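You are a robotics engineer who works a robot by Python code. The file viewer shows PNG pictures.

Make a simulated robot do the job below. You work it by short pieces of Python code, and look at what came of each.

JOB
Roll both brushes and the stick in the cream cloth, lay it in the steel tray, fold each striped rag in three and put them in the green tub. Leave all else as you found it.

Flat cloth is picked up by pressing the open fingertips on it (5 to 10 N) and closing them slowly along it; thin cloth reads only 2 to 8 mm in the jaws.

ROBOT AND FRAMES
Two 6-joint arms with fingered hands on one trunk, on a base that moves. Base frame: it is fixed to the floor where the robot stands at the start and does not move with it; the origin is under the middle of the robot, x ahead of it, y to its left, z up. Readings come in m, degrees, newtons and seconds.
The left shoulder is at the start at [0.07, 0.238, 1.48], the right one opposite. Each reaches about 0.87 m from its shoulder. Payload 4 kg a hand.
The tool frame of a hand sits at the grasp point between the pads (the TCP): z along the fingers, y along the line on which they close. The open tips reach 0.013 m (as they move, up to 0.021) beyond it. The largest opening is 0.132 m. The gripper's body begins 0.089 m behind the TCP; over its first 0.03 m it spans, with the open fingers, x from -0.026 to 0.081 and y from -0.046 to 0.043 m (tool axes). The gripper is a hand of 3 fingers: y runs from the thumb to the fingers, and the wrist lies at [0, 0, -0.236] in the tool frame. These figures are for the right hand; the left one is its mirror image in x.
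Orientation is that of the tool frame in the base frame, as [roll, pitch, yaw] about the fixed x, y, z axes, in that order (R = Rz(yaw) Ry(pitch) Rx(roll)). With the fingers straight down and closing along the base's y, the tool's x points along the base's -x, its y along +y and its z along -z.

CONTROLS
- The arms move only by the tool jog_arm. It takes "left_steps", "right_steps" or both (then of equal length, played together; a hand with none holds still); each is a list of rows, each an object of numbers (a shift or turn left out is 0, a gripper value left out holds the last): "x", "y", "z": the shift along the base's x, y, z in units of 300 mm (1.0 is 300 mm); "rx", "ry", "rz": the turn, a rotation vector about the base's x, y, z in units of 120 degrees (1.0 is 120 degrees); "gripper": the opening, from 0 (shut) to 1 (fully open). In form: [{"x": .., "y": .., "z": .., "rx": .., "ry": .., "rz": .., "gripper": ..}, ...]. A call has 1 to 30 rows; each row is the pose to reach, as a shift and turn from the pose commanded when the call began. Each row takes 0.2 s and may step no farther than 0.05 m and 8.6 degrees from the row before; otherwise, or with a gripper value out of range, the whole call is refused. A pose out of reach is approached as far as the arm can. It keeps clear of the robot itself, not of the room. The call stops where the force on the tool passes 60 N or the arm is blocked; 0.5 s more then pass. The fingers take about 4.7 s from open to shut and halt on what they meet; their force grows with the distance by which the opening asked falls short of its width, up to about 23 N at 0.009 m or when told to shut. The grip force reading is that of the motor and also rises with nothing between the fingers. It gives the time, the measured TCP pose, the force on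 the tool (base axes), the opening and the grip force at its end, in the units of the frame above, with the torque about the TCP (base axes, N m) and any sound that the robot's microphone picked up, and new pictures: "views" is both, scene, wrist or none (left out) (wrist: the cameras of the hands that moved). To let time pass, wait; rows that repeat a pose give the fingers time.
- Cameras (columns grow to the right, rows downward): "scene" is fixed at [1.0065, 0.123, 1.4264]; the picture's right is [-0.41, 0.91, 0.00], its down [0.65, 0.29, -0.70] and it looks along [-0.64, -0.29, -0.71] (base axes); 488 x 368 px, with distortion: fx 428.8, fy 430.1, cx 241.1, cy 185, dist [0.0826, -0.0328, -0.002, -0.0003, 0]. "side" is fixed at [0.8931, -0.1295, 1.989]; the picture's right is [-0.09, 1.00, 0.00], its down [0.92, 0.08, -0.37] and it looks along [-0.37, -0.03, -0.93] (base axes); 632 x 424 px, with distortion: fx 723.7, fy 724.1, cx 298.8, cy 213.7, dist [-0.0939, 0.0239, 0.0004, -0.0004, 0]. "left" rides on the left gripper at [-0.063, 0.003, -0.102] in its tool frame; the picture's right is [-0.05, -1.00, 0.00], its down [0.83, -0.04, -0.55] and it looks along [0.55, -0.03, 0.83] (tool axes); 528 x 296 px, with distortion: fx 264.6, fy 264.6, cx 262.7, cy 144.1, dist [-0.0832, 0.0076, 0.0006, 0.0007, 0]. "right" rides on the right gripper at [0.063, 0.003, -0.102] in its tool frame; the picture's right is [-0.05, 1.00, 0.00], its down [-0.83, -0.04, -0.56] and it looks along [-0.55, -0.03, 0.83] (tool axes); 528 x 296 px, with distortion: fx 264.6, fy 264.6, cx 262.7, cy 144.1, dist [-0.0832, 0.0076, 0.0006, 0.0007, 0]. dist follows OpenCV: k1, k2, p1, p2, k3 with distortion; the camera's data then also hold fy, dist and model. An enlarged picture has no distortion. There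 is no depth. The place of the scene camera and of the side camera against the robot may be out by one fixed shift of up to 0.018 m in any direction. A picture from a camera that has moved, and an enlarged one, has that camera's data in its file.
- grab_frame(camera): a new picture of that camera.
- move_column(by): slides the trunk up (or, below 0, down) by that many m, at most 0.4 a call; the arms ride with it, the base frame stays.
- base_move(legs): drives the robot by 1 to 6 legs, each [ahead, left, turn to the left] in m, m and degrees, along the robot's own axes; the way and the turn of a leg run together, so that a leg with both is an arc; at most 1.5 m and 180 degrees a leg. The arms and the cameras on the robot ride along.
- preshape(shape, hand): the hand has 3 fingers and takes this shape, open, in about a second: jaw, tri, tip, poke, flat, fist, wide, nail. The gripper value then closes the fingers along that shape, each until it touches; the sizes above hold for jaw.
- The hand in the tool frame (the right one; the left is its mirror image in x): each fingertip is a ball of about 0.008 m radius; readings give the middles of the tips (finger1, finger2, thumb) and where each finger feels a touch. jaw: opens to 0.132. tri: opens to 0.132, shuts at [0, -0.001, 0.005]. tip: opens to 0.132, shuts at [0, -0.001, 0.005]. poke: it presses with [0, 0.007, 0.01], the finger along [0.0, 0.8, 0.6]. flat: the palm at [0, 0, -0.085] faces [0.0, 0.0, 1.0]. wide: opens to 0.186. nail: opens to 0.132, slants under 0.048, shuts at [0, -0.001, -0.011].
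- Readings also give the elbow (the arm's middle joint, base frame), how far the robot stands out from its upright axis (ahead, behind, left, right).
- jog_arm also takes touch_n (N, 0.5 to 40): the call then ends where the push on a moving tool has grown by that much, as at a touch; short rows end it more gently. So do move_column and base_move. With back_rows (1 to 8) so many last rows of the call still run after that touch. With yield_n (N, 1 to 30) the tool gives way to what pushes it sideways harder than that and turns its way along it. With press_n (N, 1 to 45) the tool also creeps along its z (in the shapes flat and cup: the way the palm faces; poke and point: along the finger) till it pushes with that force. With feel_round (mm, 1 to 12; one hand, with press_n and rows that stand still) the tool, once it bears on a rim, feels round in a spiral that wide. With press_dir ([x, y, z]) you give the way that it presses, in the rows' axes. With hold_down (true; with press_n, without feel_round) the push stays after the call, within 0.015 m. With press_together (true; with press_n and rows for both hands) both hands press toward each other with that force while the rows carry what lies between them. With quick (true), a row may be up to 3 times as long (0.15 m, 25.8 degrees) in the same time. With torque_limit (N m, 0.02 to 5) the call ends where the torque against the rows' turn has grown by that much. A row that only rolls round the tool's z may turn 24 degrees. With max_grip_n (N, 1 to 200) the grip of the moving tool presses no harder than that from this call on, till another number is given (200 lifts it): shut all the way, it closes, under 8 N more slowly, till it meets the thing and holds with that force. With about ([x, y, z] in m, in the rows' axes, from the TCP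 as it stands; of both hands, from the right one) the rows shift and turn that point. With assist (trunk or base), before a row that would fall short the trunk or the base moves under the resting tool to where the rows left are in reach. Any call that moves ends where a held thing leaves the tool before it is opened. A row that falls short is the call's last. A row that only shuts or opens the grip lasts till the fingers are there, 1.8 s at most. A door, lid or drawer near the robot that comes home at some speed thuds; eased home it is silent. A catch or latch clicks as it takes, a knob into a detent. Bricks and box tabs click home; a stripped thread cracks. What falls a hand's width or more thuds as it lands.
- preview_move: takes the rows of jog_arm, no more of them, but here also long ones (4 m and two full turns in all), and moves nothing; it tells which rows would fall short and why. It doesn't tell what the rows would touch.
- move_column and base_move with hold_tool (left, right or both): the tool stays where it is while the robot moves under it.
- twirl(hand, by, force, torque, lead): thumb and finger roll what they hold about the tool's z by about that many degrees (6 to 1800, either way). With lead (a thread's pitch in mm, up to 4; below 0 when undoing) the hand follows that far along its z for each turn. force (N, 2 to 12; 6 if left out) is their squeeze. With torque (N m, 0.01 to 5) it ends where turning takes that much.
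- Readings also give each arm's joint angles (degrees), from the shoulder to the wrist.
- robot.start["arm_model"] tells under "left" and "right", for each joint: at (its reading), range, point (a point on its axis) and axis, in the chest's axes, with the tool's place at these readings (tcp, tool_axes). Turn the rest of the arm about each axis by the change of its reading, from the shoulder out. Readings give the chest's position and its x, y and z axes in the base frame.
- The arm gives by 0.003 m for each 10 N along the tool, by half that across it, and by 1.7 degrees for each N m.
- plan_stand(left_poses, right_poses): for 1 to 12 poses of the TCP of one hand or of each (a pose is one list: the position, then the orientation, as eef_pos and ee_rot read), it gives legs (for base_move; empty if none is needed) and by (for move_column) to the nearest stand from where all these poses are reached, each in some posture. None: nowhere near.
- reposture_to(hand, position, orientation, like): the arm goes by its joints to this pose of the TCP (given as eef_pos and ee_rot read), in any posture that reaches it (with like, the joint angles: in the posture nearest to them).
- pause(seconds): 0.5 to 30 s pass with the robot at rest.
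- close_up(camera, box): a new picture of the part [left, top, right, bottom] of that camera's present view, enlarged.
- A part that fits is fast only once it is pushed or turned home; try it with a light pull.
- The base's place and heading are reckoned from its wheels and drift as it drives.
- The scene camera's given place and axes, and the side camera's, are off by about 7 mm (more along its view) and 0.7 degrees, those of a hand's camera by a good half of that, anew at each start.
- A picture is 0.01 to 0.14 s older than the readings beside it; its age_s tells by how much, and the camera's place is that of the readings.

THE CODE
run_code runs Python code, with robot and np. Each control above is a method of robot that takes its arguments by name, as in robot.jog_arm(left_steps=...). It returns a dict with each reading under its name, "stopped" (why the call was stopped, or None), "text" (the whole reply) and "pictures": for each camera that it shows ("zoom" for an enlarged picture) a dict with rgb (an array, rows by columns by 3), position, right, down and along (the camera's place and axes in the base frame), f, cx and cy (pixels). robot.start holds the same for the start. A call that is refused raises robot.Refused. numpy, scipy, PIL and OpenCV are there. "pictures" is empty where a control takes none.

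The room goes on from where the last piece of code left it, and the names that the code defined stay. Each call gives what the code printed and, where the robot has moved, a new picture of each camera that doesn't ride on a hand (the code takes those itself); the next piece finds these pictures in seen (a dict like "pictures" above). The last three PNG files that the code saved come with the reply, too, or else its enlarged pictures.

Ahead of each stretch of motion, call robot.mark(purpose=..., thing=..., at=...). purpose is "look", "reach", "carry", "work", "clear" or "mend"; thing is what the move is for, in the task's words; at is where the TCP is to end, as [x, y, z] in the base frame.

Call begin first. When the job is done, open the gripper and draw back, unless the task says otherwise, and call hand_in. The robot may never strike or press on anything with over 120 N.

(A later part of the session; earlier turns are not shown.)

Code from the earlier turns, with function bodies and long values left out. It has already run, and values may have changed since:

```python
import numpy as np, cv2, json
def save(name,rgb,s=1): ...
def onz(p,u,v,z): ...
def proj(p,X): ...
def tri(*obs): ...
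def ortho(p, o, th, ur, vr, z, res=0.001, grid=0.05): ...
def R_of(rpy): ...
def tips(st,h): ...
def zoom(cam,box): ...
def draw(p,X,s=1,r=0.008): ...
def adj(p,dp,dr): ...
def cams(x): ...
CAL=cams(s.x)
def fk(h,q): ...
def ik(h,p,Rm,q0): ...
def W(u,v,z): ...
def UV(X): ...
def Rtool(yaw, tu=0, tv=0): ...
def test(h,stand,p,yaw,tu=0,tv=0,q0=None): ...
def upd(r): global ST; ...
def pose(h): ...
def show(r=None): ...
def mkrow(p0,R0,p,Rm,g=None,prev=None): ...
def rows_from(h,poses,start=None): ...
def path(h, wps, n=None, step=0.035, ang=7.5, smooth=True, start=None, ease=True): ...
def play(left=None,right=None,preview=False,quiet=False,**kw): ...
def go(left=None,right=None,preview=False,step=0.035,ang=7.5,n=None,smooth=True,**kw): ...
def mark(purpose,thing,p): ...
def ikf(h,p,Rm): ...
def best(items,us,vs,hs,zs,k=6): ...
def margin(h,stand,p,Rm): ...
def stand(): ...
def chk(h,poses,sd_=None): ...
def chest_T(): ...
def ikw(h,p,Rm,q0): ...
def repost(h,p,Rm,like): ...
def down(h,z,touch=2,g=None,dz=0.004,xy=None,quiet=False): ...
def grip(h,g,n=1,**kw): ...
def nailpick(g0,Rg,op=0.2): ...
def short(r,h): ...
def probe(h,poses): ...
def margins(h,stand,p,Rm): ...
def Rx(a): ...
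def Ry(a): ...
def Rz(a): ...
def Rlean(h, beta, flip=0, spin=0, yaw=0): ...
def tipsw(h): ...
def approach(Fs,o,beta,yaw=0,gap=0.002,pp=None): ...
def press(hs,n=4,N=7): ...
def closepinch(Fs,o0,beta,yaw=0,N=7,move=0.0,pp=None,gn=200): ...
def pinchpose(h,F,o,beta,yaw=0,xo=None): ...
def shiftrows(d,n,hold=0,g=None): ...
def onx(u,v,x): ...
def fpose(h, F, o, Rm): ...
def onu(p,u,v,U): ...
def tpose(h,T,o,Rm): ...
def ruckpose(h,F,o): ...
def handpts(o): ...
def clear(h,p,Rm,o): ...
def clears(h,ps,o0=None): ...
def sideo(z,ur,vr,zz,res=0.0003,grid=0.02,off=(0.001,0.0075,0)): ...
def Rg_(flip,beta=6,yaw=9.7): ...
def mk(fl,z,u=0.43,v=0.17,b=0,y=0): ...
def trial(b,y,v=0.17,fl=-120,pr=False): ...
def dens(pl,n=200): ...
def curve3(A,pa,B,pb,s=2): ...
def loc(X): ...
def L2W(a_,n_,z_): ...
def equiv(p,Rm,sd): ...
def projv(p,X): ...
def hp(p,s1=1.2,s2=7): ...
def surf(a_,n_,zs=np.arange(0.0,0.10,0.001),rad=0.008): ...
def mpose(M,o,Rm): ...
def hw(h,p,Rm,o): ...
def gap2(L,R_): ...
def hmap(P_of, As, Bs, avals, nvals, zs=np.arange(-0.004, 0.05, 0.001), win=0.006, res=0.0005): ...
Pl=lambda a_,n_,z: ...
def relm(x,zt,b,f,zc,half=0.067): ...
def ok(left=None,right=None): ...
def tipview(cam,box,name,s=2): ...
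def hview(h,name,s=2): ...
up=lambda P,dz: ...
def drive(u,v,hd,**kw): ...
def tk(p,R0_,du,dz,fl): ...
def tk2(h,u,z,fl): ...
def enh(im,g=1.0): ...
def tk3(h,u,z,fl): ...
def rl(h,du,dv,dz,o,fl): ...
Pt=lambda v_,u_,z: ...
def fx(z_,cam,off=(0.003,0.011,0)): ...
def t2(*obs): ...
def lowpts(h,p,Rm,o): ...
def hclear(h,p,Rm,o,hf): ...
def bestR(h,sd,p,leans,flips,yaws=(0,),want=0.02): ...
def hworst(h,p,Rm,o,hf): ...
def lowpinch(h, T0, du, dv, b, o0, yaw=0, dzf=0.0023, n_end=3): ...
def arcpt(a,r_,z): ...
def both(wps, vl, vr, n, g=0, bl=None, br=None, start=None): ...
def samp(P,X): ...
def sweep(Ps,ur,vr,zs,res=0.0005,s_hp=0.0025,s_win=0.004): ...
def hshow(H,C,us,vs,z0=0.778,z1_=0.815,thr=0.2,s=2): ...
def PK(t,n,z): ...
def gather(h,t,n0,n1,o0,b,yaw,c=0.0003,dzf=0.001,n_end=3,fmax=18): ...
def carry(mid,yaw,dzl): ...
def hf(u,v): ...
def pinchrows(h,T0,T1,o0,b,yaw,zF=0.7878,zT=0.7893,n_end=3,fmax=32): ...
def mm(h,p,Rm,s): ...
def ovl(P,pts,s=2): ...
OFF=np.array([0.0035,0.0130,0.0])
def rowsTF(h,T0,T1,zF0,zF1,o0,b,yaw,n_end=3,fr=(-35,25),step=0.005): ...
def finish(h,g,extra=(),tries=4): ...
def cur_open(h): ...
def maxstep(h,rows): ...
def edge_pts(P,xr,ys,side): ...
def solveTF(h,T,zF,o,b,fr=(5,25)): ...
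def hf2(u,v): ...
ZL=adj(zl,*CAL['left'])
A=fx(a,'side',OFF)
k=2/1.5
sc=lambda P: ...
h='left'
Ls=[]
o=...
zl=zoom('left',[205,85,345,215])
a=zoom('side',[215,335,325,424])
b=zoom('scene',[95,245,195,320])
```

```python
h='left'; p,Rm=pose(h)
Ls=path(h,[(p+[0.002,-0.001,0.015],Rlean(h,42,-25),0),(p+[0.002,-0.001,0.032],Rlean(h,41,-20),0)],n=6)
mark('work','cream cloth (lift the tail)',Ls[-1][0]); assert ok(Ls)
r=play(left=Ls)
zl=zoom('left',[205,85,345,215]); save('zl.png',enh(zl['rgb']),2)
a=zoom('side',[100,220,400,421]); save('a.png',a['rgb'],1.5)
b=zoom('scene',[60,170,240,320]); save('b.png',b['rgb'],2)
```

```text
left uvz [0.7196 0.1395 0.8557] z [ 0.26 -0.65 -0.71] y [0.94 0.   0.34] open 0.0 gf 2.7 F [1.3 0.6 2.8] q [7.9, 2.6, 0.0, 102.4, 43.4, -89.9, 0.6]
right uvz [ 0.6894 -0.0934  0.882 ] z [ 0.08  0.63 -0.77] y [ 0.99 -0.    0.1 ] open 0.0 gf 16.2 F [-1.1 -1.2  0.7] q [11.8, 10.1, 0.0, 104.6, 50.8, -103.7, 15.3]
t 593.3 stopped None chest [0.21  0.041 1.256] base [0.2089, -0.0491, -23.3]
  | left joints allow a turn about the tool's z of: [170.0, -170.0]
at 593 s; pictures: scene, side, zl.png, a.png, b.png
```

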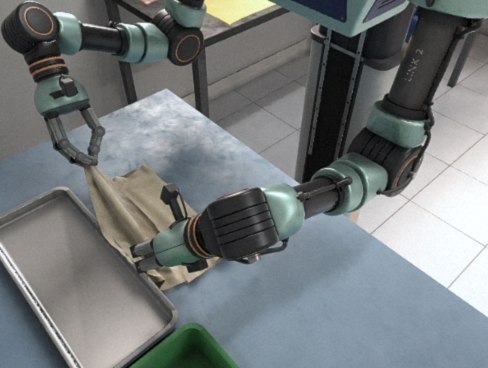

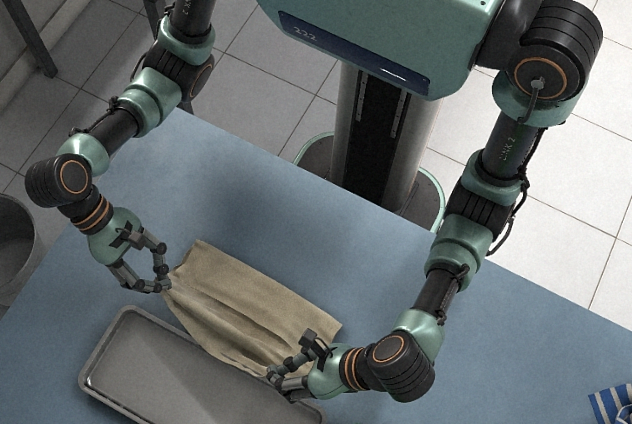

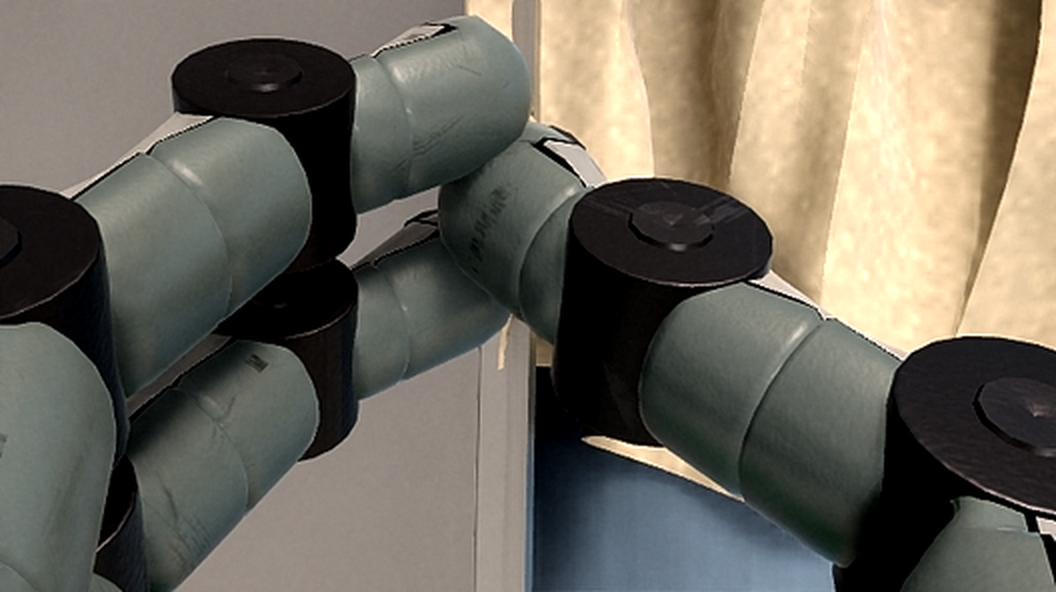

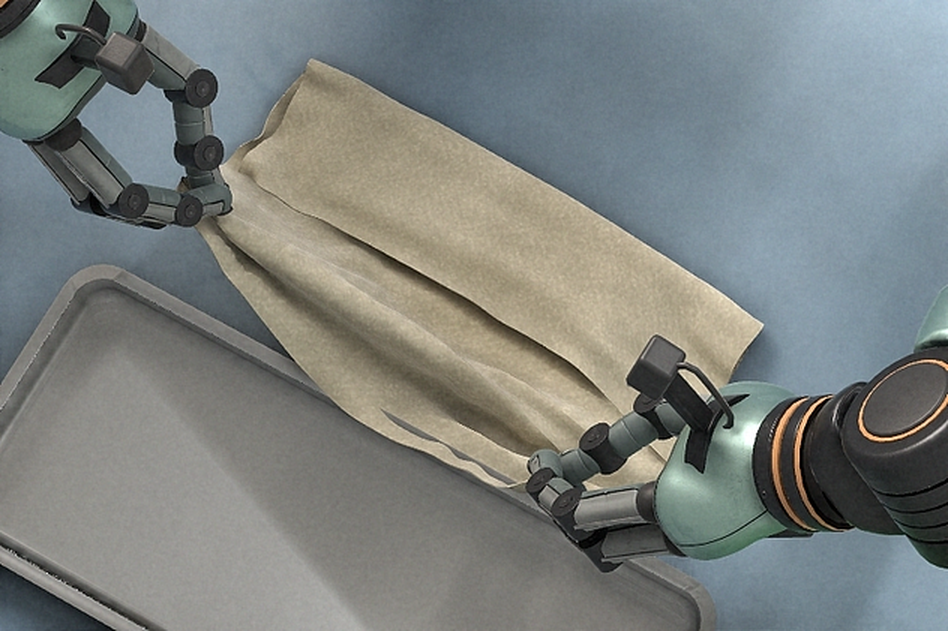

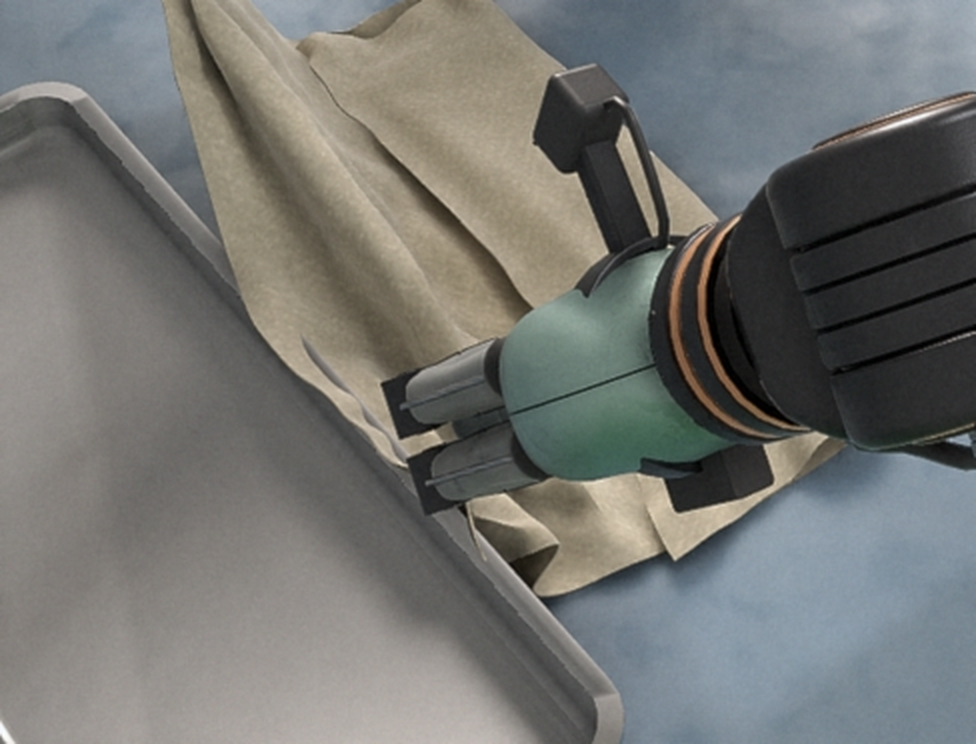

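```python
h='left'; o=0.04
Rm=Rlean(h,42,-14); p1=fpose(h,(0.728,0.152,0.836),o,Rm)
Ls=path(h,[(p1,Rm,o/.132)],n=7)
mark('mend','cream cloth (left tail corner)',p1); assert ok(Ls)
r=play(left=Ls)
cl7=hview('left','l.png')
zl=zoom('left',[195,65,355,235]); save('zl.png',enh(zl['rgb']),2)
b=zoom('scene',[115,240,215,315]); save('b.png',b['rgb'],2)
```

```text
left uvz [0.6978 0.1465 0.8409] z [ 0.18 -0.67 -0.72] y [0.97 0.   0.24] open 0.0412 gf 0.0 F [1.4 0.5 2.9] q [6.9, 4.9, 0.0, 101.1, 47.1, -92.3, 3.4]
right uvz [ 0.6895 -0.0934  0.8819] z [ 0.08  0.63 -0.77] y [ 0.99 -0.    0.1 ] open 0.0 gf 15.9 F [-1.  -1.2  0.7] q [11.8, 10.1, 0.0, 104.6, 50.8, -103.7, 15.3]
t 595.1 stopped None chest [0.21  0.041 1.256] base [0.2089, -0.0491, -23.3]
  | left joints allow a turn about the tool's z of: [170.0, -160.0]
at 595 s; pictures: scene, side, l.png, zl.png, b.png
```

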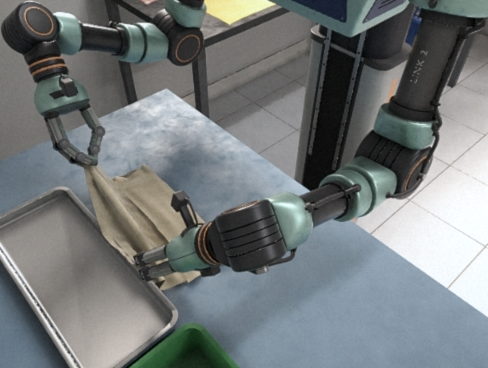

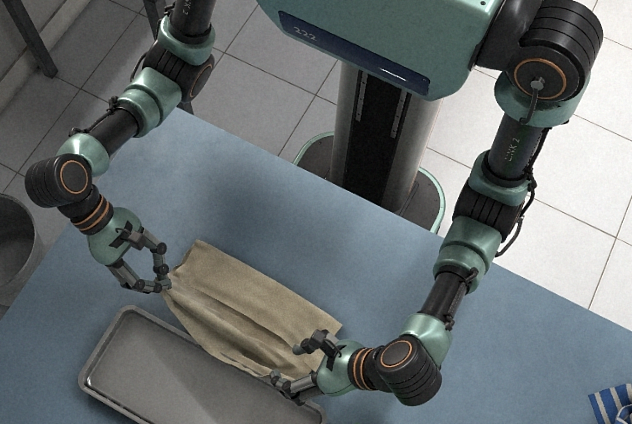

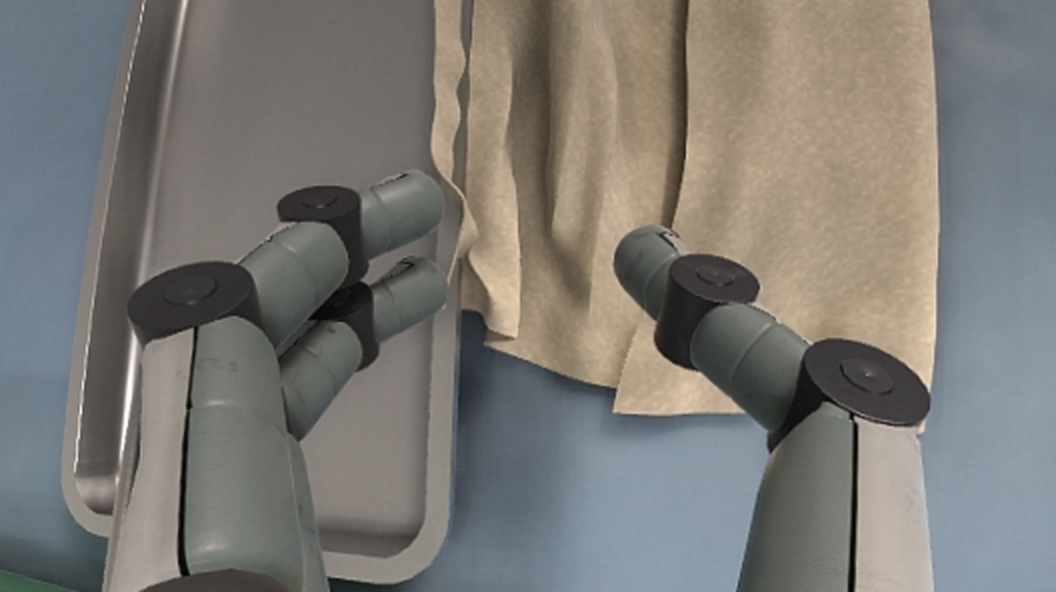

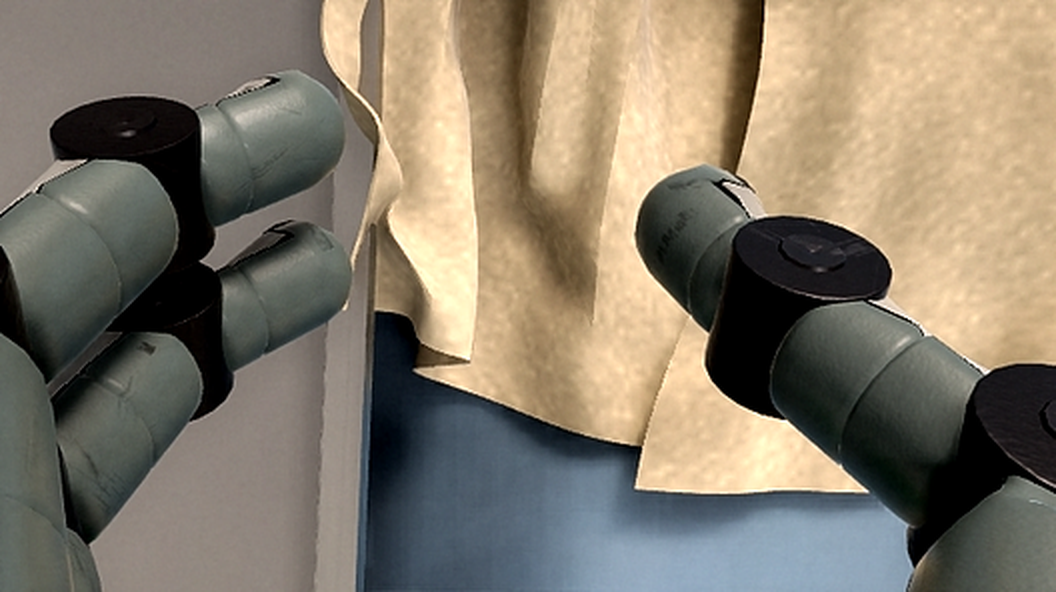

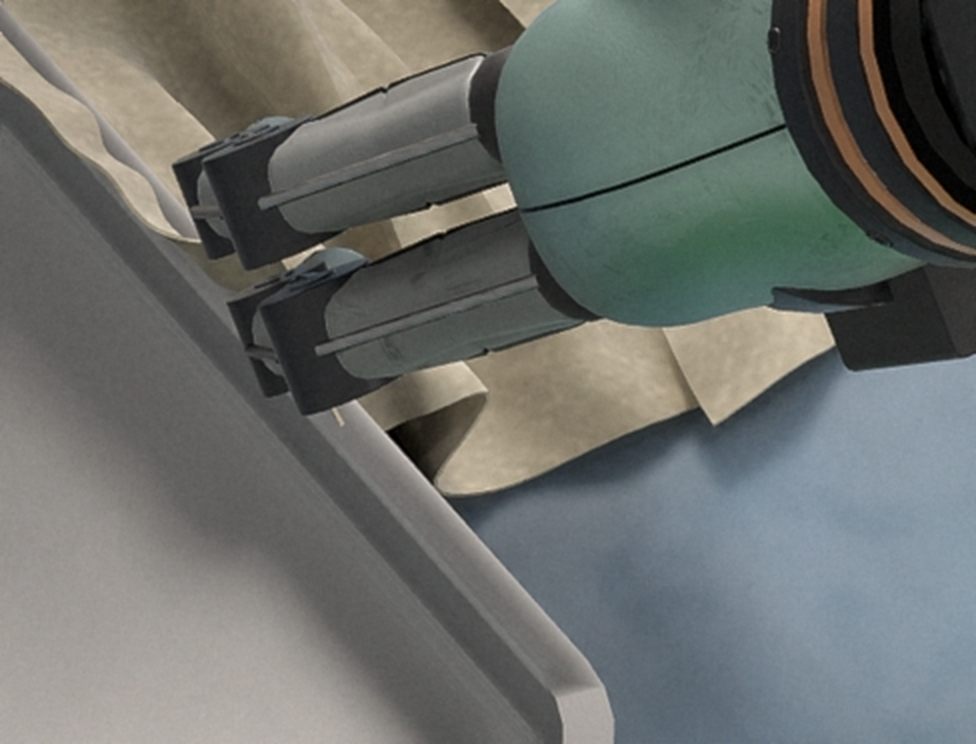

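```python
ZL=adj(zl,*CAL['left']); B=fx(b,'scene',OFF)
print('mountain',t2((ZL,470,360),(B,484,393)))
print('valley',t2((ZL,413,368),(B,437,485)))
print('corner',t2((ZL,347,310),(B,340,424)))
print('flap corner',t2((ZL,636,489),(B,716,425)))
for x,y in [(478,270),(473,150),(462,50)]: print([UV(onz(ZL,x/2,y/2,z)).round(4) for z in (0.80,)])
h='left'
for b_ in (30,42,52):
  for f in (-15,-22,-30):
    o=0.028; Rm=Rlean(h,b_,f); p=fpose(h,(0.7175,0.147,0.799),o,Rm); T=p-tpose(h,np.zeros(3),o,Rm)
    print(b_,f,T.round(4),round(hclear(h,p,Rm,o,hf2),4),hworst(h,p,Rm,o,hf2),mm(h,p,Rm,stand()))
```

```text
mountain (array([0.709 , 0.1587, 0.7954]), array([0.0014, 0.0014]))
valley (array([0.7228, 0.1604, 0.7833]), array([0.0007, 0.0007]))
corner (array([0.7317, 0.1504, 0.7997]), array([0.0015, 0.0015]))
flap corner (array([0.6791, 0.1813, 0.7806]), array([0.0011, 0.0011]))
[array([0.7062, 0.1437, 0.8   ])]
[array([0.7082, 0.1213, 0.8   ])]
[array([0.7113, 0.1018, 0.8   ])]
30 -15 [0.6723 0.1371 0.794 ] -0.0035 (-3.5, 32, [0.721, 0.152, 0.809])   27a
30 -22 [0.6732 0.1371 0.7885] -0.0031 (-3.1, 32, [0.72, 0.152, 0.809])   24a
30 -30 [0.6751 0.1371 0.7824] -0.0084 (-2.9, 2, [0.668, 0.142, 0.788])   22a
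42 -15 [0.6718 0.1388 0.7958] -0.0047 (-4.7, 32, [0.722, 0.154, 0.808])   84a
42 -22 [0.6725 0.1388 0.7903] -0.0042 (-4.2, 32, [0.72, 0.154, 0.808])   85a
42 -30 [0.6741 0.1388 0.7841] -0.0067 (-2.4, 2, [0.667, 0.146, 0.789])   85a
52 -15 [0.6714 0.1404 0.7971] -0.0059 (-5.9, 32, [0.722, 0.155, 0.806])  117a
52 -22 [0.672  0.1404 0.7915] -0.0054 (-5.4, 32, [0.721, 0.155, 0.807])  119a
52 -30 [0.6735 0.1404 0.7852] -0.0056 (-2.4, 2, [0.667, 0.149, 0.789])  120a
at 595 s; pictures: none, as the robot has not moved
```

```python
h='left'; res=[]
for yaw in (0,15,30,40,50,60):
  for b_ in (35,45,55,61):
    out=[]
    for o,F in ((0.022,(0.7165,0.148,0.7925)),(0.012,(0.710,0.146,0.790)),(0.003,(0.704,0.143,0.789))):
        best_=None
        for f in np.arange(-40,5,1.0):
            Rm=Rz(yaw)@Rlean(h,b_,f); p=fpose(h,F,o,Rm); T=p-tpose(h,np.zeros(3),o,Rm)
            e=abs(T[2]-0.7905)
            if best_ is None or e<best_[0]: best_=(e,f,p,Rm,T)
        e,f,p,Rm,T=best_
        out.append('f%3d T%s c%5.1f w%5.1f %s'%(f,T[:2].round(3),hclear(h,p,Rm,o,hf2)*1000,hworst(h,p,Rm,o,hf2)[0],mm(h,p,Rm,stand())))
    print(yaw,b_,' | '.join(out))
```

```text
0 35 f-14 T[0.677 0.139] c-10.5 w-10.5   55a | f-14 T[0.68  0.137] c -4.3 w -4.3   52a | f-17 T[0.683 0.134] c -0.5 w -0.5   48a
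0 45 f-16 T[0.676 0.14 ] c-11.4 w-11.4   97a | f-17 T[0.68  0.138] c -5.8 w -5.8   95a | f-21 T[0.682 0.135] c -0.5 w -0.5   92a
0 55 f-18 T[0.676 0.142] c-12.5 w-12.5  124a | f-19 T[0.679 0.14 ] c -7.9 w -7.9  123a | f-24 T[0.681 0.137] c -0.5 w -0.5  121a
0 61 f-19 T[0.676 0.143] c-13.2 w -6.3  108f | f-20 T[0.679 0.141] c -9.3 w -9.3  109f | f-25 T[0.681 0.138] c -0.5 w -0.5  115f
15 35 f-14 T[0.681 0.129] c -6.1 w -6.1   21a | f-14 T[0.683 0.129] c -0.3 w  3.2   20a | f-17 T[0.686 0.129] c -0.5 w -0.5   11a
15 45 f-16 T[0.68 0.13] c -7.5 w -7.5   69a | f-17 T[0.683 0.131] c -0.5 w  3.2   66a | f-21 T[0.685 0.13 ] c -0.5 w -0.5   59a
15 55 f-18 T[0.679 0.132] c -9.1 w -9.1  105a | f-19 T[0.682 0.132] c -0.4 w  3.2  103a | f-24 T[0.684 0.131] c -0.5 w -0.5   97a
15 61 f-19 T[0.679 0.133] c-10.2 w-10.2  120a | f-20 T[0.681 0.133] c -0.4 w  3.2  118a | f-25 T[0.683 0.132] c -0.5 w -0.5  114a
30 35 f-14 T[0.687 0.12 ] c -5.9 w -5.9  -31a | f-14 T[0.689 0.123] c -0.3 w  3.2  -31a | f-17 T[0.69  0.124] c -0.5 w -0.5  -44a
30 45 f-16 T[0.686 0.121] c -3.0 w -3.0   17a | f-17 T[0.688 0.124] c -0.5 w  3.2   15a | f-21 T[0.689 0.125] c -0.5 w -0.5    1a
30 55 f-18 T[0.685 0.123] c -0.5 w  5.7   58a | f-19 T[0.686 0.125] c -0.4 w  3.2   58a | f-24 T[0.688 0.126] c -0.5 w -0.5   47a
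30 61 f-19 T[0.684 0.123] c -0.6 w  5.5   79a | f-20 T[0.686 0.126] c -0.4 w  3.2   78a | f-25 T[0.687 0.127] c -0.5 w -0.5   70a
40 35 f-14 T[0.692 0.115] c -5.9 w -5.9  -72a | f-14 T[0.693 0.12 ] c -4.0 w -4.0  -72a | f-17 T[0.694 0.122] c -0.5 w -0.5  -88a
40 45 f-16 T[0.691 0.116] c -3.0 w -3.0  -29a | f-17 T[0.692 0.12 ] c -0.5 w  3.2  -32a | f-21 T[0.692 0.123] c -0.5 w -0.5  -48a
40 55 f-18 T[0.69  0.117] c -0.6 w -0.6   13a | f-19 T[0.69  0.122] c -0.4 w  3.2   12a | f-24 T[0.691 0.124] c -0.5 w -0.5   -1a
40 61 f-19 T[0.689 0.118] c -0.6 w  5.5   36a | f-20 T[0.689 0.122] c -0.4 w  3.2   36a | f-25 T[0.69  0.125] c -0.5 w -0.5   25a
50 35 f-14 T[0.698 0.112] c -8.6 w -8.6 -116a | f-14 T[0.698 0.117] c -8.4 w -8.4 -115a | f-17 T[0.697 0.121] c -0.5 w -0.5 -132a
50 45 f-16 T[0.697 0.112] c -3.0 w -3.0  -82a | f-17 T[0.696 0.118] c -0.5 w  3.2  -84a | f-21 T[0.696 0.121] c -0.5 w -0.5 -102a
50 55 f-18 T[0.695 0.113] c -0.6 w -0.6  -41a | f-19 T[0.695 0.119] c -0.4 w  3.2  -41a | f-24 T[0.694 0.122] c -0.5 w -0.5  -57a
50 61 f-19 T[0.694 0.114] c -0.6 w  5.5  -16a | f-20 T[0.694 0.119] c -0.4 w  3.2  -16a | f-25 T[0.693 0.122] c -0.5 w -0.5  -28a
60 35 f-14 T[0.705 0.109] c -8.6 w -8.6 -158a | f-14 T[0.703 0.115] c -8.4 w -8.4 -157a | f-17 T[0.701 0.12 ] c -0.5 w -0.5 -175a
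60 45 f-16 T[0.703 0.109] c -5.7 w -5.7 -134a | f-17 T[0.702 0.116] c -5.6 w -5.6 -137a | f-21 T[0.7  0.12] c -0.5 w -0.5 -156a
60 55 f-18 T[0.702 0.11 ] c -0.6 w -0.6  -98a | f-19 T[0.7   0.116] c -0.4 w  3.2  -99a | f-24 T[0.698 0.12 ] c -0.5 w -0.5 -116a
60 61 f-19 T[0.701 0.11 ] c -0.6 w  0.6  -73a | f-20 T[0.699 0.117] c -0.4 w  3.2  -73a | f-25 T[0.697 0.121] c -0.5 w -0.5  -86a
at 595 s; pictures: none, as the robot has not moved
```

```python
def solveF(h,F,zT,o,b,yaw,fr=(-40,10)):
    oe=max(o,0.002); best_=None
    for f in np.arange(fr[0],fr[1]+.01,0.5):
        Rm=Rz(yaw)@Rlean(h,b,f); p=fpose(h,F,oe,Rm); T=p-tpose(h,np.zeros(3),oe,Rm); e=abs(T[2]-zT)
        if best_ is None or e<best_[0]: best_=(e,f,p,Rm,T)
    return (best_[2],best_[3],o/.132),best_[4],best_[1]
h='left'; o=0.021
x,T,f=solveF(h,(0.7165,0.150,0.7915),0.7905,o,60,29); print(T,f,hclear(h,x[0],x[1],o,hf2),hworst(h,x[0],x[1],o,hf2))
Ls=path(h,[(x[0]+[-0.001,0,0.030],x[1],o/.132)],n=7)
Ls+=[(x[0]+[-0.0005,0,d],x[1],o/.132) for d in (0.022,0.014,0.008,0.003,0.0)]
print([round(hclear(h,y[0],y[1],max(o,0.041-0.0056*i),hf2),4) for i,y in enumerate(Ls)],maxstep(h,Ls),chk(h,Ls)); assert ok(Ls)
mark('reach','cream cloth (left tail corner)',x[0])
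r=play(left=Ls)
zl=zoom('left',[195,65,355,235]); save('zl.png',enh(zl['rgb']),2)
b=zoom('scene',[115,240,215,315]); save('b.png',b['rgb'],2); print(tipsw('left').round(4))
```

```text
[0.68442698 0.12635169 0.79046136] -17.5 -0.0003386446173747615 (4.7, 30, [0.716, 0.15, 0.792])
[np.float64(0.0208), np.float64(0.0212), np.float64(0.0185), np.float64(0.0226), np.float64(0.0326), np.float64(0.0308), np.float64(0.0297), np.float64(0.0217), np.float64(0.0137), np.float64(0.0077), np.float64(0.0027), np.float64(-0.0003)] (0.008, 4.92) (0.08, 'ring', 6)
left uvz [0.698  0.1376 0.798 ] z [ 0.55 -0.68 -0.48] y [0.84 0.46 0.3 ] open 0.0201 gf 0.1 F [2.2 0.3 3.5] q [-9.8, 3.8, 0.0, 100.9, 58.1, -56.8, 2.2]
right uvz [ 0.6896 -0.0934  0.8819] z [ 0.08  0.63 -0.77] y [ 0.99 -0.    0.1 ] open 0.0 gf 16.5 F [-0.9 -1.2  0.7] q [11.8, 10.0, 0.0, 104.5, 50.7, -103.6, 15.2]
t 597.7 stopped None chest [0.209 0.041 1.256] base [0.2089, -0.0491, -23.3]
  | left joints allow a turn about the tool's z of: [170.0, -170.0]
[[0.7158 0.1356 0.8114]
 [0.7158 0.149  0.7912]
 [0.6848 0.1259 0.7904]]
at 598 s; pictures: scene, side, zl.png, b.png
```

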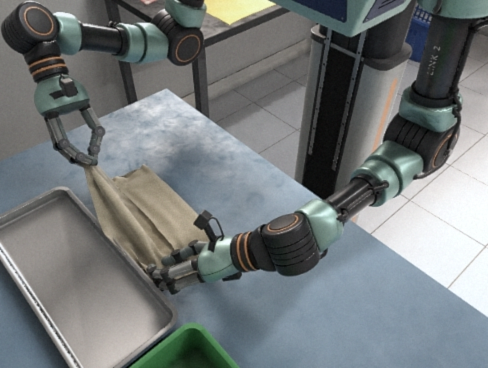

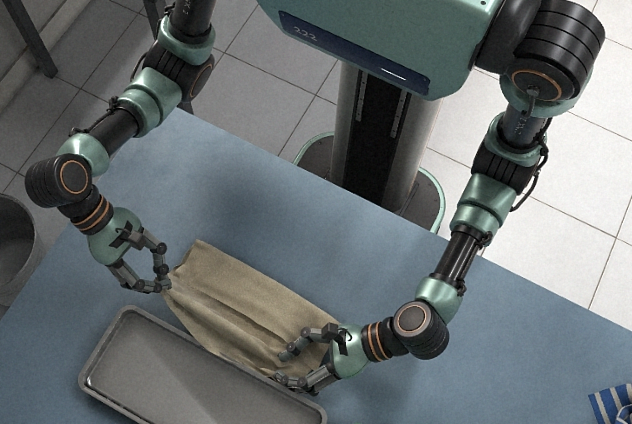

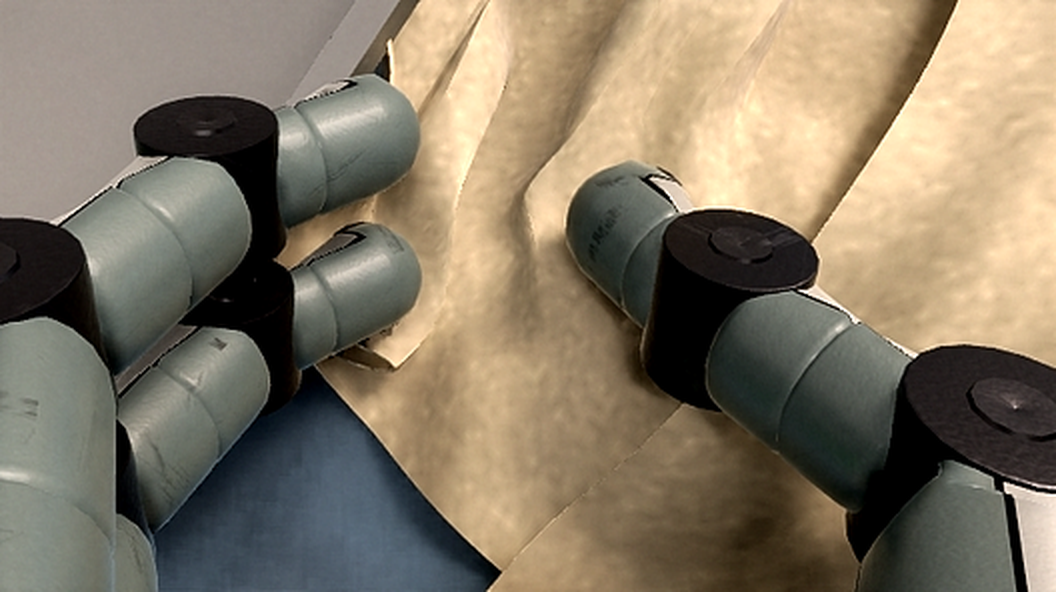

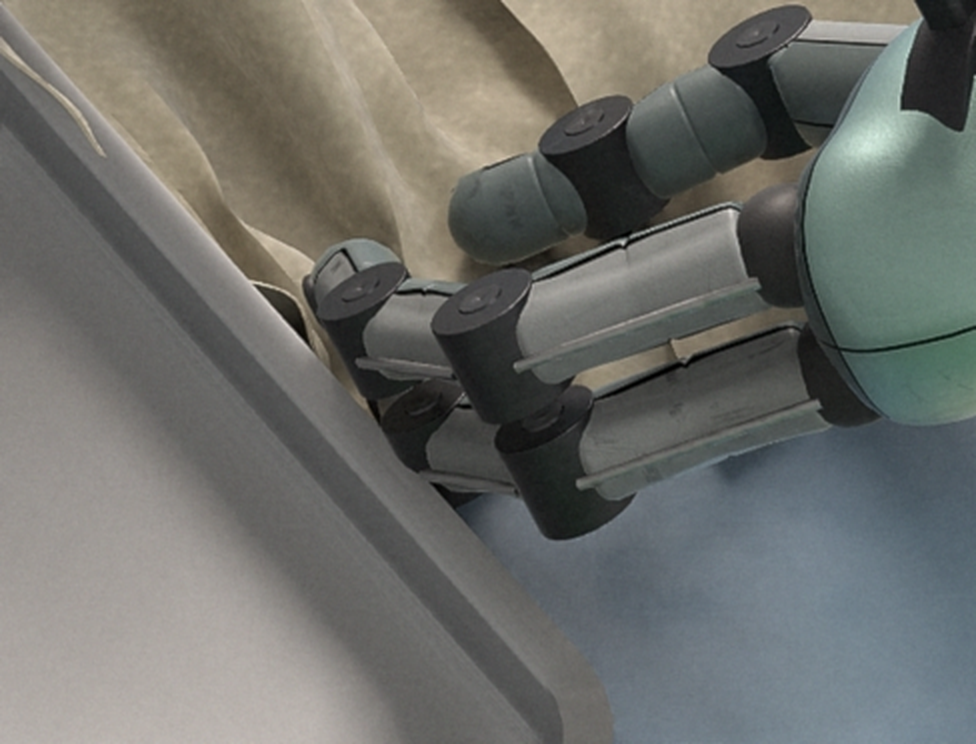

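```python
h='left'; Ls=[]
T0=np.array([0.6850,0.1265]); T1=np.array([0.6875,0.1305])
for i,(o,zF) in enumerate([(0.021,0.7900),(0.017,0.7893),(0.013,0.7890),(0.009,0.7888),(0.005,0.7886),(0.0,0.7885),(0.0,0.7885),(0.0,0.7885),(0.0,0.7885)]):
    a_=min(i/5,1); T=np.r_[T0+(T1-T0)*a_,0.7900]; oe=max(o,0.003); best_=None
    for f in np.arange(-34,0,0.5):
        Rm=Rz(29)@Rlean(h,60,f); p=tpose(h,T,oe,Rm); F=p-fpose(h,np.zeros(3),oe,Rm); e=abs(F[2]-zF)
        if best_ is None or e<best_[0]: best_=(e,f,p,Rm,F)
    e,f,p,Rm,F=best_; Ls.append((p,Rm,o/.132)); print(f,F.round(4),round(hclear(h,p,Rm,oe,hf2),4),hworst(h,p,Rm,oe,hf2))
print(maxstep(h,Ls),chk(h,Ls)); assert ok(Ls)
r=finish(h,Ls)
zl=zoom('left',[195,65,355,235]); save('zl.png',enh(zl['rgb']),2)
b=zoom('scene',[115,240,215,315]); save('b.png',b['rgb'],2); print(tipsw('left').round(4))
```

```text
-16.0 [0.7171 0.1502 0.79  ] -0.0008 (3.2, 30, [0.717, 0.15, 0.79])
-16.5 [0.7142 0.1491 0.7892] -0.0008 (-0.3, 30, [0.714, 0.149, 0.789])
-18.0 [0.7114 0.1481 0.7889] -0.0008 (-0.6, 30, [0.711, 0.148, 0.789])
-20.5 [0.7086 0.147  0.7889] -0.0008 (-0.6, 30, [0.709, 0.147, 0.789])
-23.0 [0.7059 0.1461 0.7886] -0.0009 (-0.9, 30, [0.706, 0.146, 0.789])
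-25.0 [0.7049 0.146  0.7886] -0.0009 (-0.9, 30, [0.705, 0.146, 0.789])
-25.0 [0.7049 0.146  0.7886] -0.0009 (-0.9, 30, [0.705, 0.146, 0.789])
-25.0 [0.7049 0.146  0.7886] -0.0009 (-0.9, 30, [0.705, 0.146, 0.789])
-25.0 [0.7049 0.146  0.7886] -0.0009 (-0.9, 30, [0.705, 0.146, 0.789])
(0.0016, 2.5) (0.074, 'abd', 5)
left uvz [0.6934 0.1388 0.7975] z [ 0.6  -0.65 -0.46] y [0.79 0.43 0.42] open 0.0031 gf 15.0 F [2.7 0.4 5.6] q [-12.8, 2.6, 0.0, 102.5, 57.8, -52.4, -5.8]
right uvz [ 0.6894 -0.0933  0.882 ] z [ 0.08  0.63 -0.77] y [ 0.99 -0.    0.1 ] open 0.0 gf 15.9 F [-0.8 -1.3  0.7] q [11.8, 10.0, 0.0, 104.5, 50.7, -103.6, 15.2]
t 599.8 stopped None chest [0.209 0.041 1.256] base [0.2089, -0.0491, -23.3]
  | left joints allow a turn about the tool's z of: [160.0, -170.0]
[[0.6983 0.1315 0.808 ]
 [0.7002 0.1463 0.7896]
 [0.6907 0.1361 0.7956]]
at 600 s; pictures: scene, side, zl.png, b.png
```

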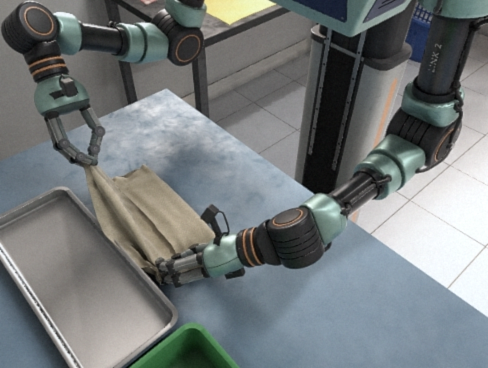

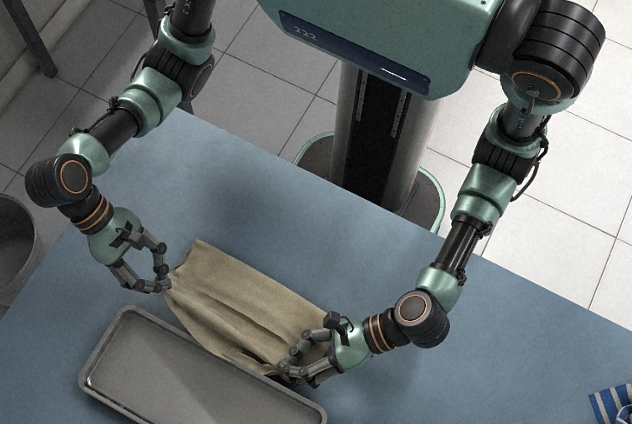

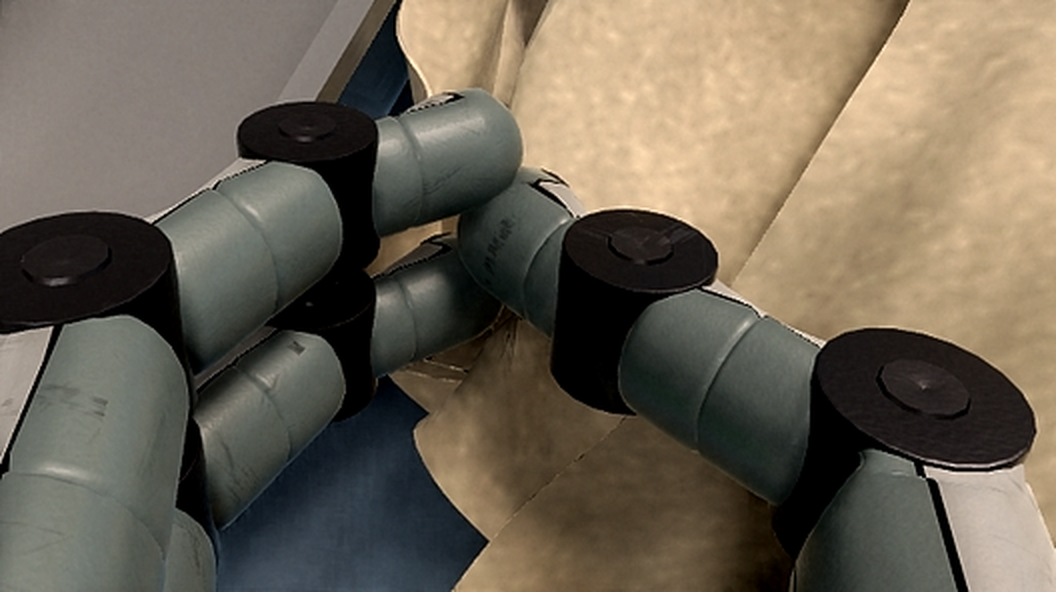

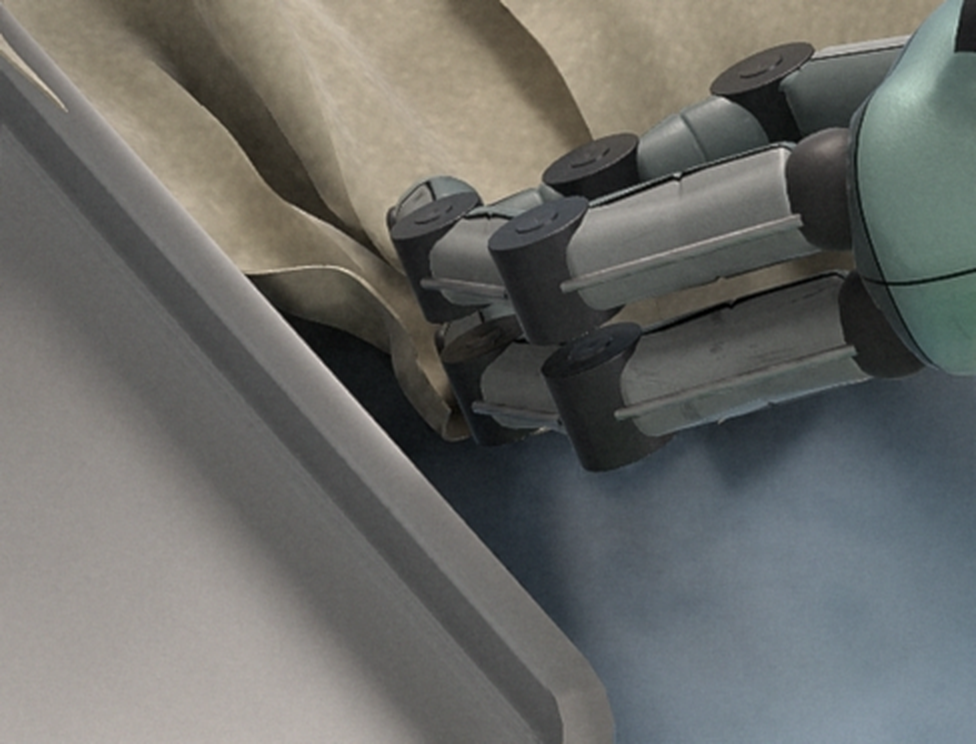

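```python
h='left'; p,Rm=pose(h)
Ls=path(h,[(p+[-0.003,0.001,0.010],Rm,0),(p+[-0.012,0.004,0.030],Rz(20)@Rlean(h,55,-22),0)],n=7)
mark('work','cream cloth (lift the tail)',Ls[-1][0]); print(maxstep(h,Ls),chk(h,Ls)); assert ok(Ls)
r=play(left=Ls)
zl=zoom('left',[165,45,385,255]); save('zl.png',enh(zl['rgb']),2)
a=zoom('side',[100,220,400,421]); save('a.png',a['rgb'],1.5)
b=zoom('scene',[90,200,230,305]); save('b.png',b['rgb'],2)
```

```text
(0.0062, 1.81) (0.074, 'ring', 6)
left uvz [0.6807 0.1423 0.8258] z [ 0.48 -0.7  -0.53] y [0.87 0.32 0.37] open 0.0 gf 16.0 F [ 2. -0.  3.] q [-10.3, 6.1, 0.0, 108.4, 54.9, -64.9, 2.2]
right uvz [ 0.6895 -0.0934  0.882 ] z [ 0.08  0.63 -0.77] y [ 0.99 -0.    0.1 ] open 0.0 gf 15.7 F [-1.  -1.2  0.7] q [11.8, 10.0, 0.0, 104.5, 50.7, -103.6, 15.2]
t 601.6 stopped None chest [0.209 0.041 1.256] base [0.2089, -0.0491, -23.3]
  | left joints allow a turn about the tool's z of: [170.0, -170.0]
at 602 s; pictures: scene, side, zl.png, a.png, b.png
```

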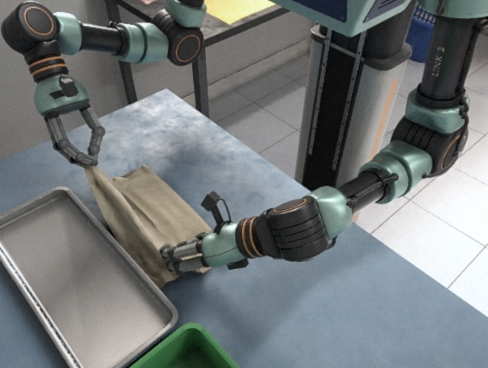

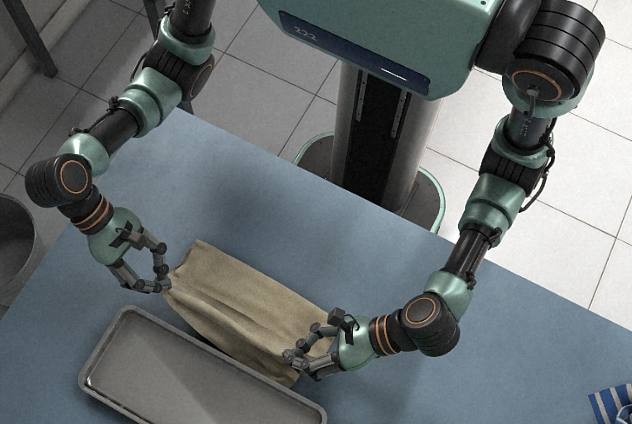

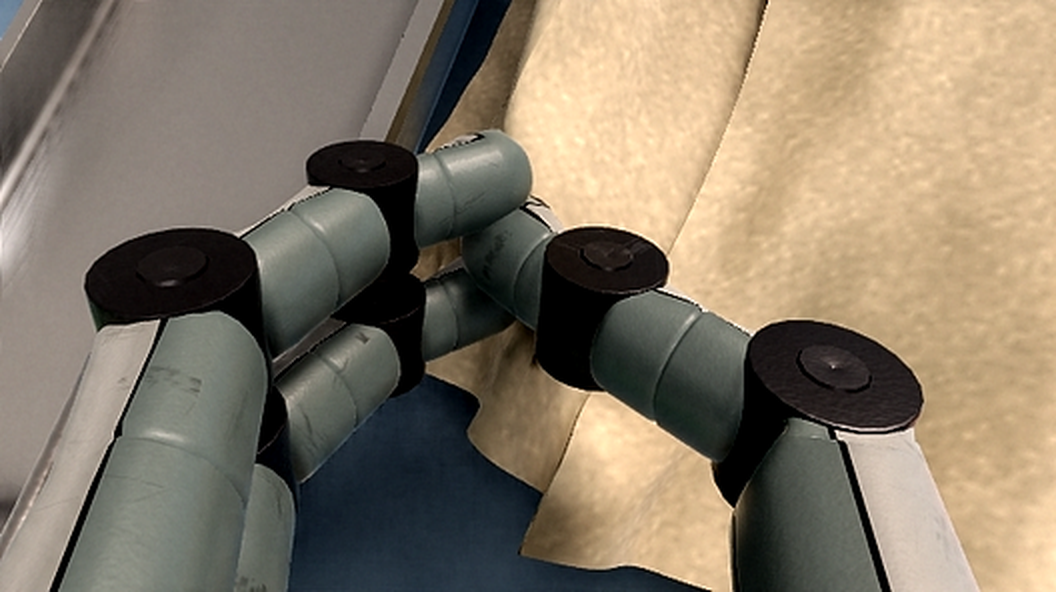

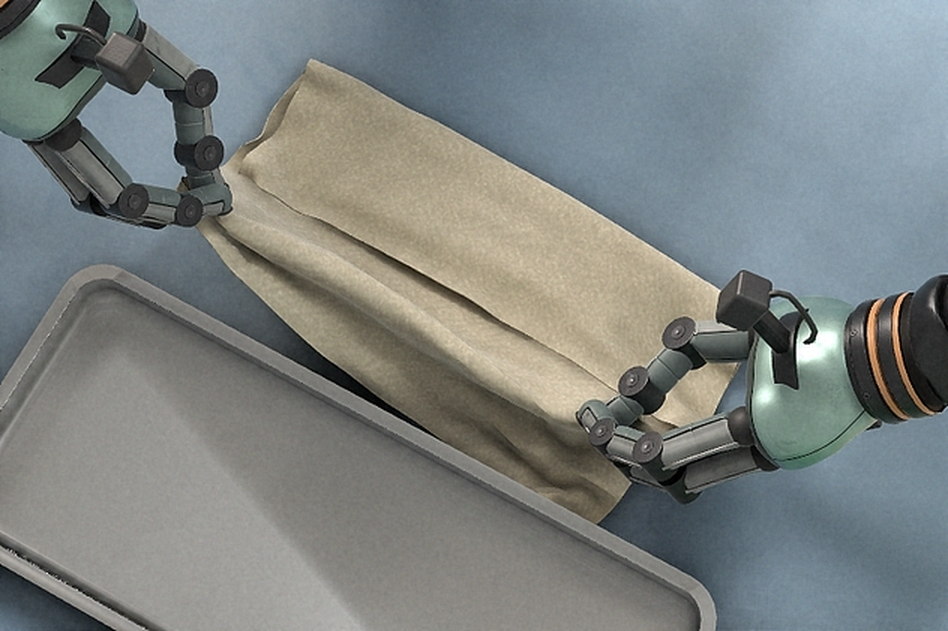

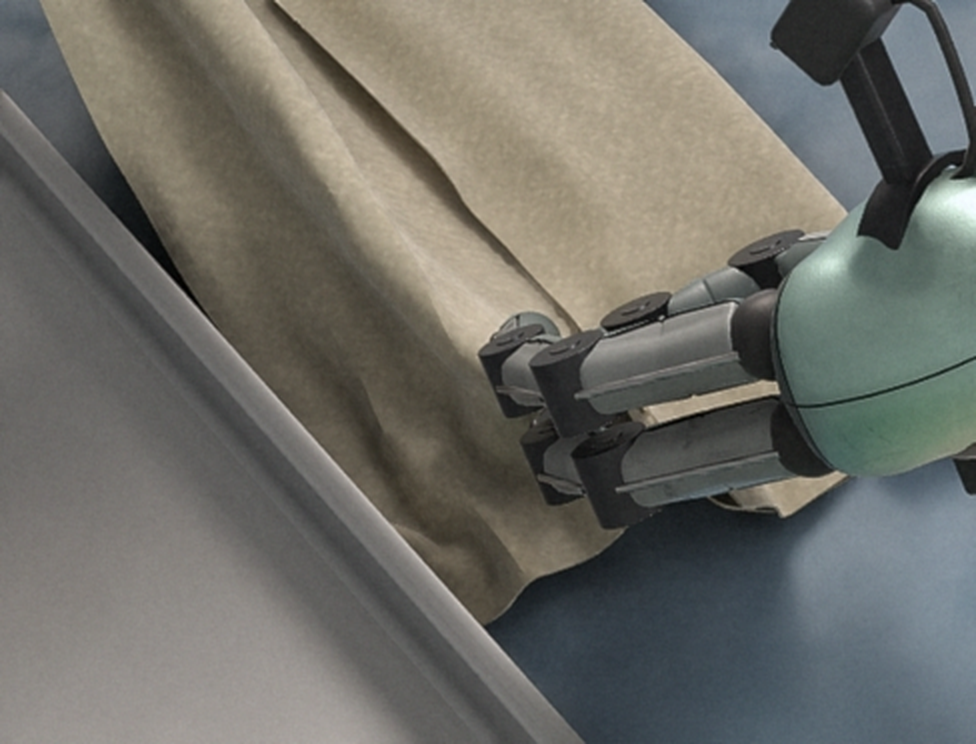

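```python
h='left'; p,Rm=pose(h); o=0.026
print(tipsw(h).round(4))
Ls=[(p+[0.001,0,0],Rm,o/.132),(p+[0.002,0.001,0],Rm,o/.132),(p+[0.002,0.003,0.001],Rm,o/.132)]
R2=Rz(25)@Rlean(h,55,2); p2=fpose(h,(0.690,0.197,0.812),o,R2)
Ls+=path(h,[(p+[0.002,0.022,0.006],Rz(22)@Rlean(h,55,-12),o/.132),(p2,R2,o/.132)],n=7,start=Ls[-1][:2])
print([round(hclear(h,y[0],y[1],o,hf2),4) for y in Ls],maxstep(h,Ls),chk(h,Ls)); assert ok(Ls)
mark('mend','cream cloth (left tail corner)',p2)
r=play(left=Ls)
cl8=hview('left','l.png')
a=zoom('side',[200,290,380,411]); save('a.png',a['rgb'],2)
b=zoom('scene',[90,200,230,305]); save('b.png',b['rgb'],2)
```

```text
[[0.6842 0.1333 0.8342]
 [0.6853 0.1486 0.8164]
 [0.6793 0.1402 0.8248]]
[np.float64(0.0247), np.float64(0.0247), np.float64(0.0257), np.float64(0.0276), np.float64(0.0308), np.float64(0.0334), np.float64(0.0308), np.float64(0.0274), np.float64(0.0243), np.float64(0.0225)] (0.0074, 4.07) (0.075, 'ring', 3)
left uvz [0.673  0.1861 0.8262] z [ 0.33 -0.75 -0.57] y [ 0.9   0.42 -0.03] open 0.026 gf 0.1 F [1.9 0.3 3.2] q [-5.5, 17.5, 0.0, 103.7, 67.2, -72.1, 25.0]
right uvz [ 0.6895 -0.0933  0.882 ] z [ 0.08  0.63 -0.77] y [ 0.99 -0.    0.1 ] open 0.0 gf 15.9 F [-0.9 -1.2  0.5] q [11.8, 10.1, 0.0, 104.6, 50.7, -103.6, 15.2]
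t 604.9 stopped None chest [0.209 0.042 1.256] base [0.2089, -0.0491, -23.3]
  | left joints allow a turn about the tool's z of: [190.0, -140.0]
at 605 s; pictures: scene, side, l.png, a.png, b.png
```

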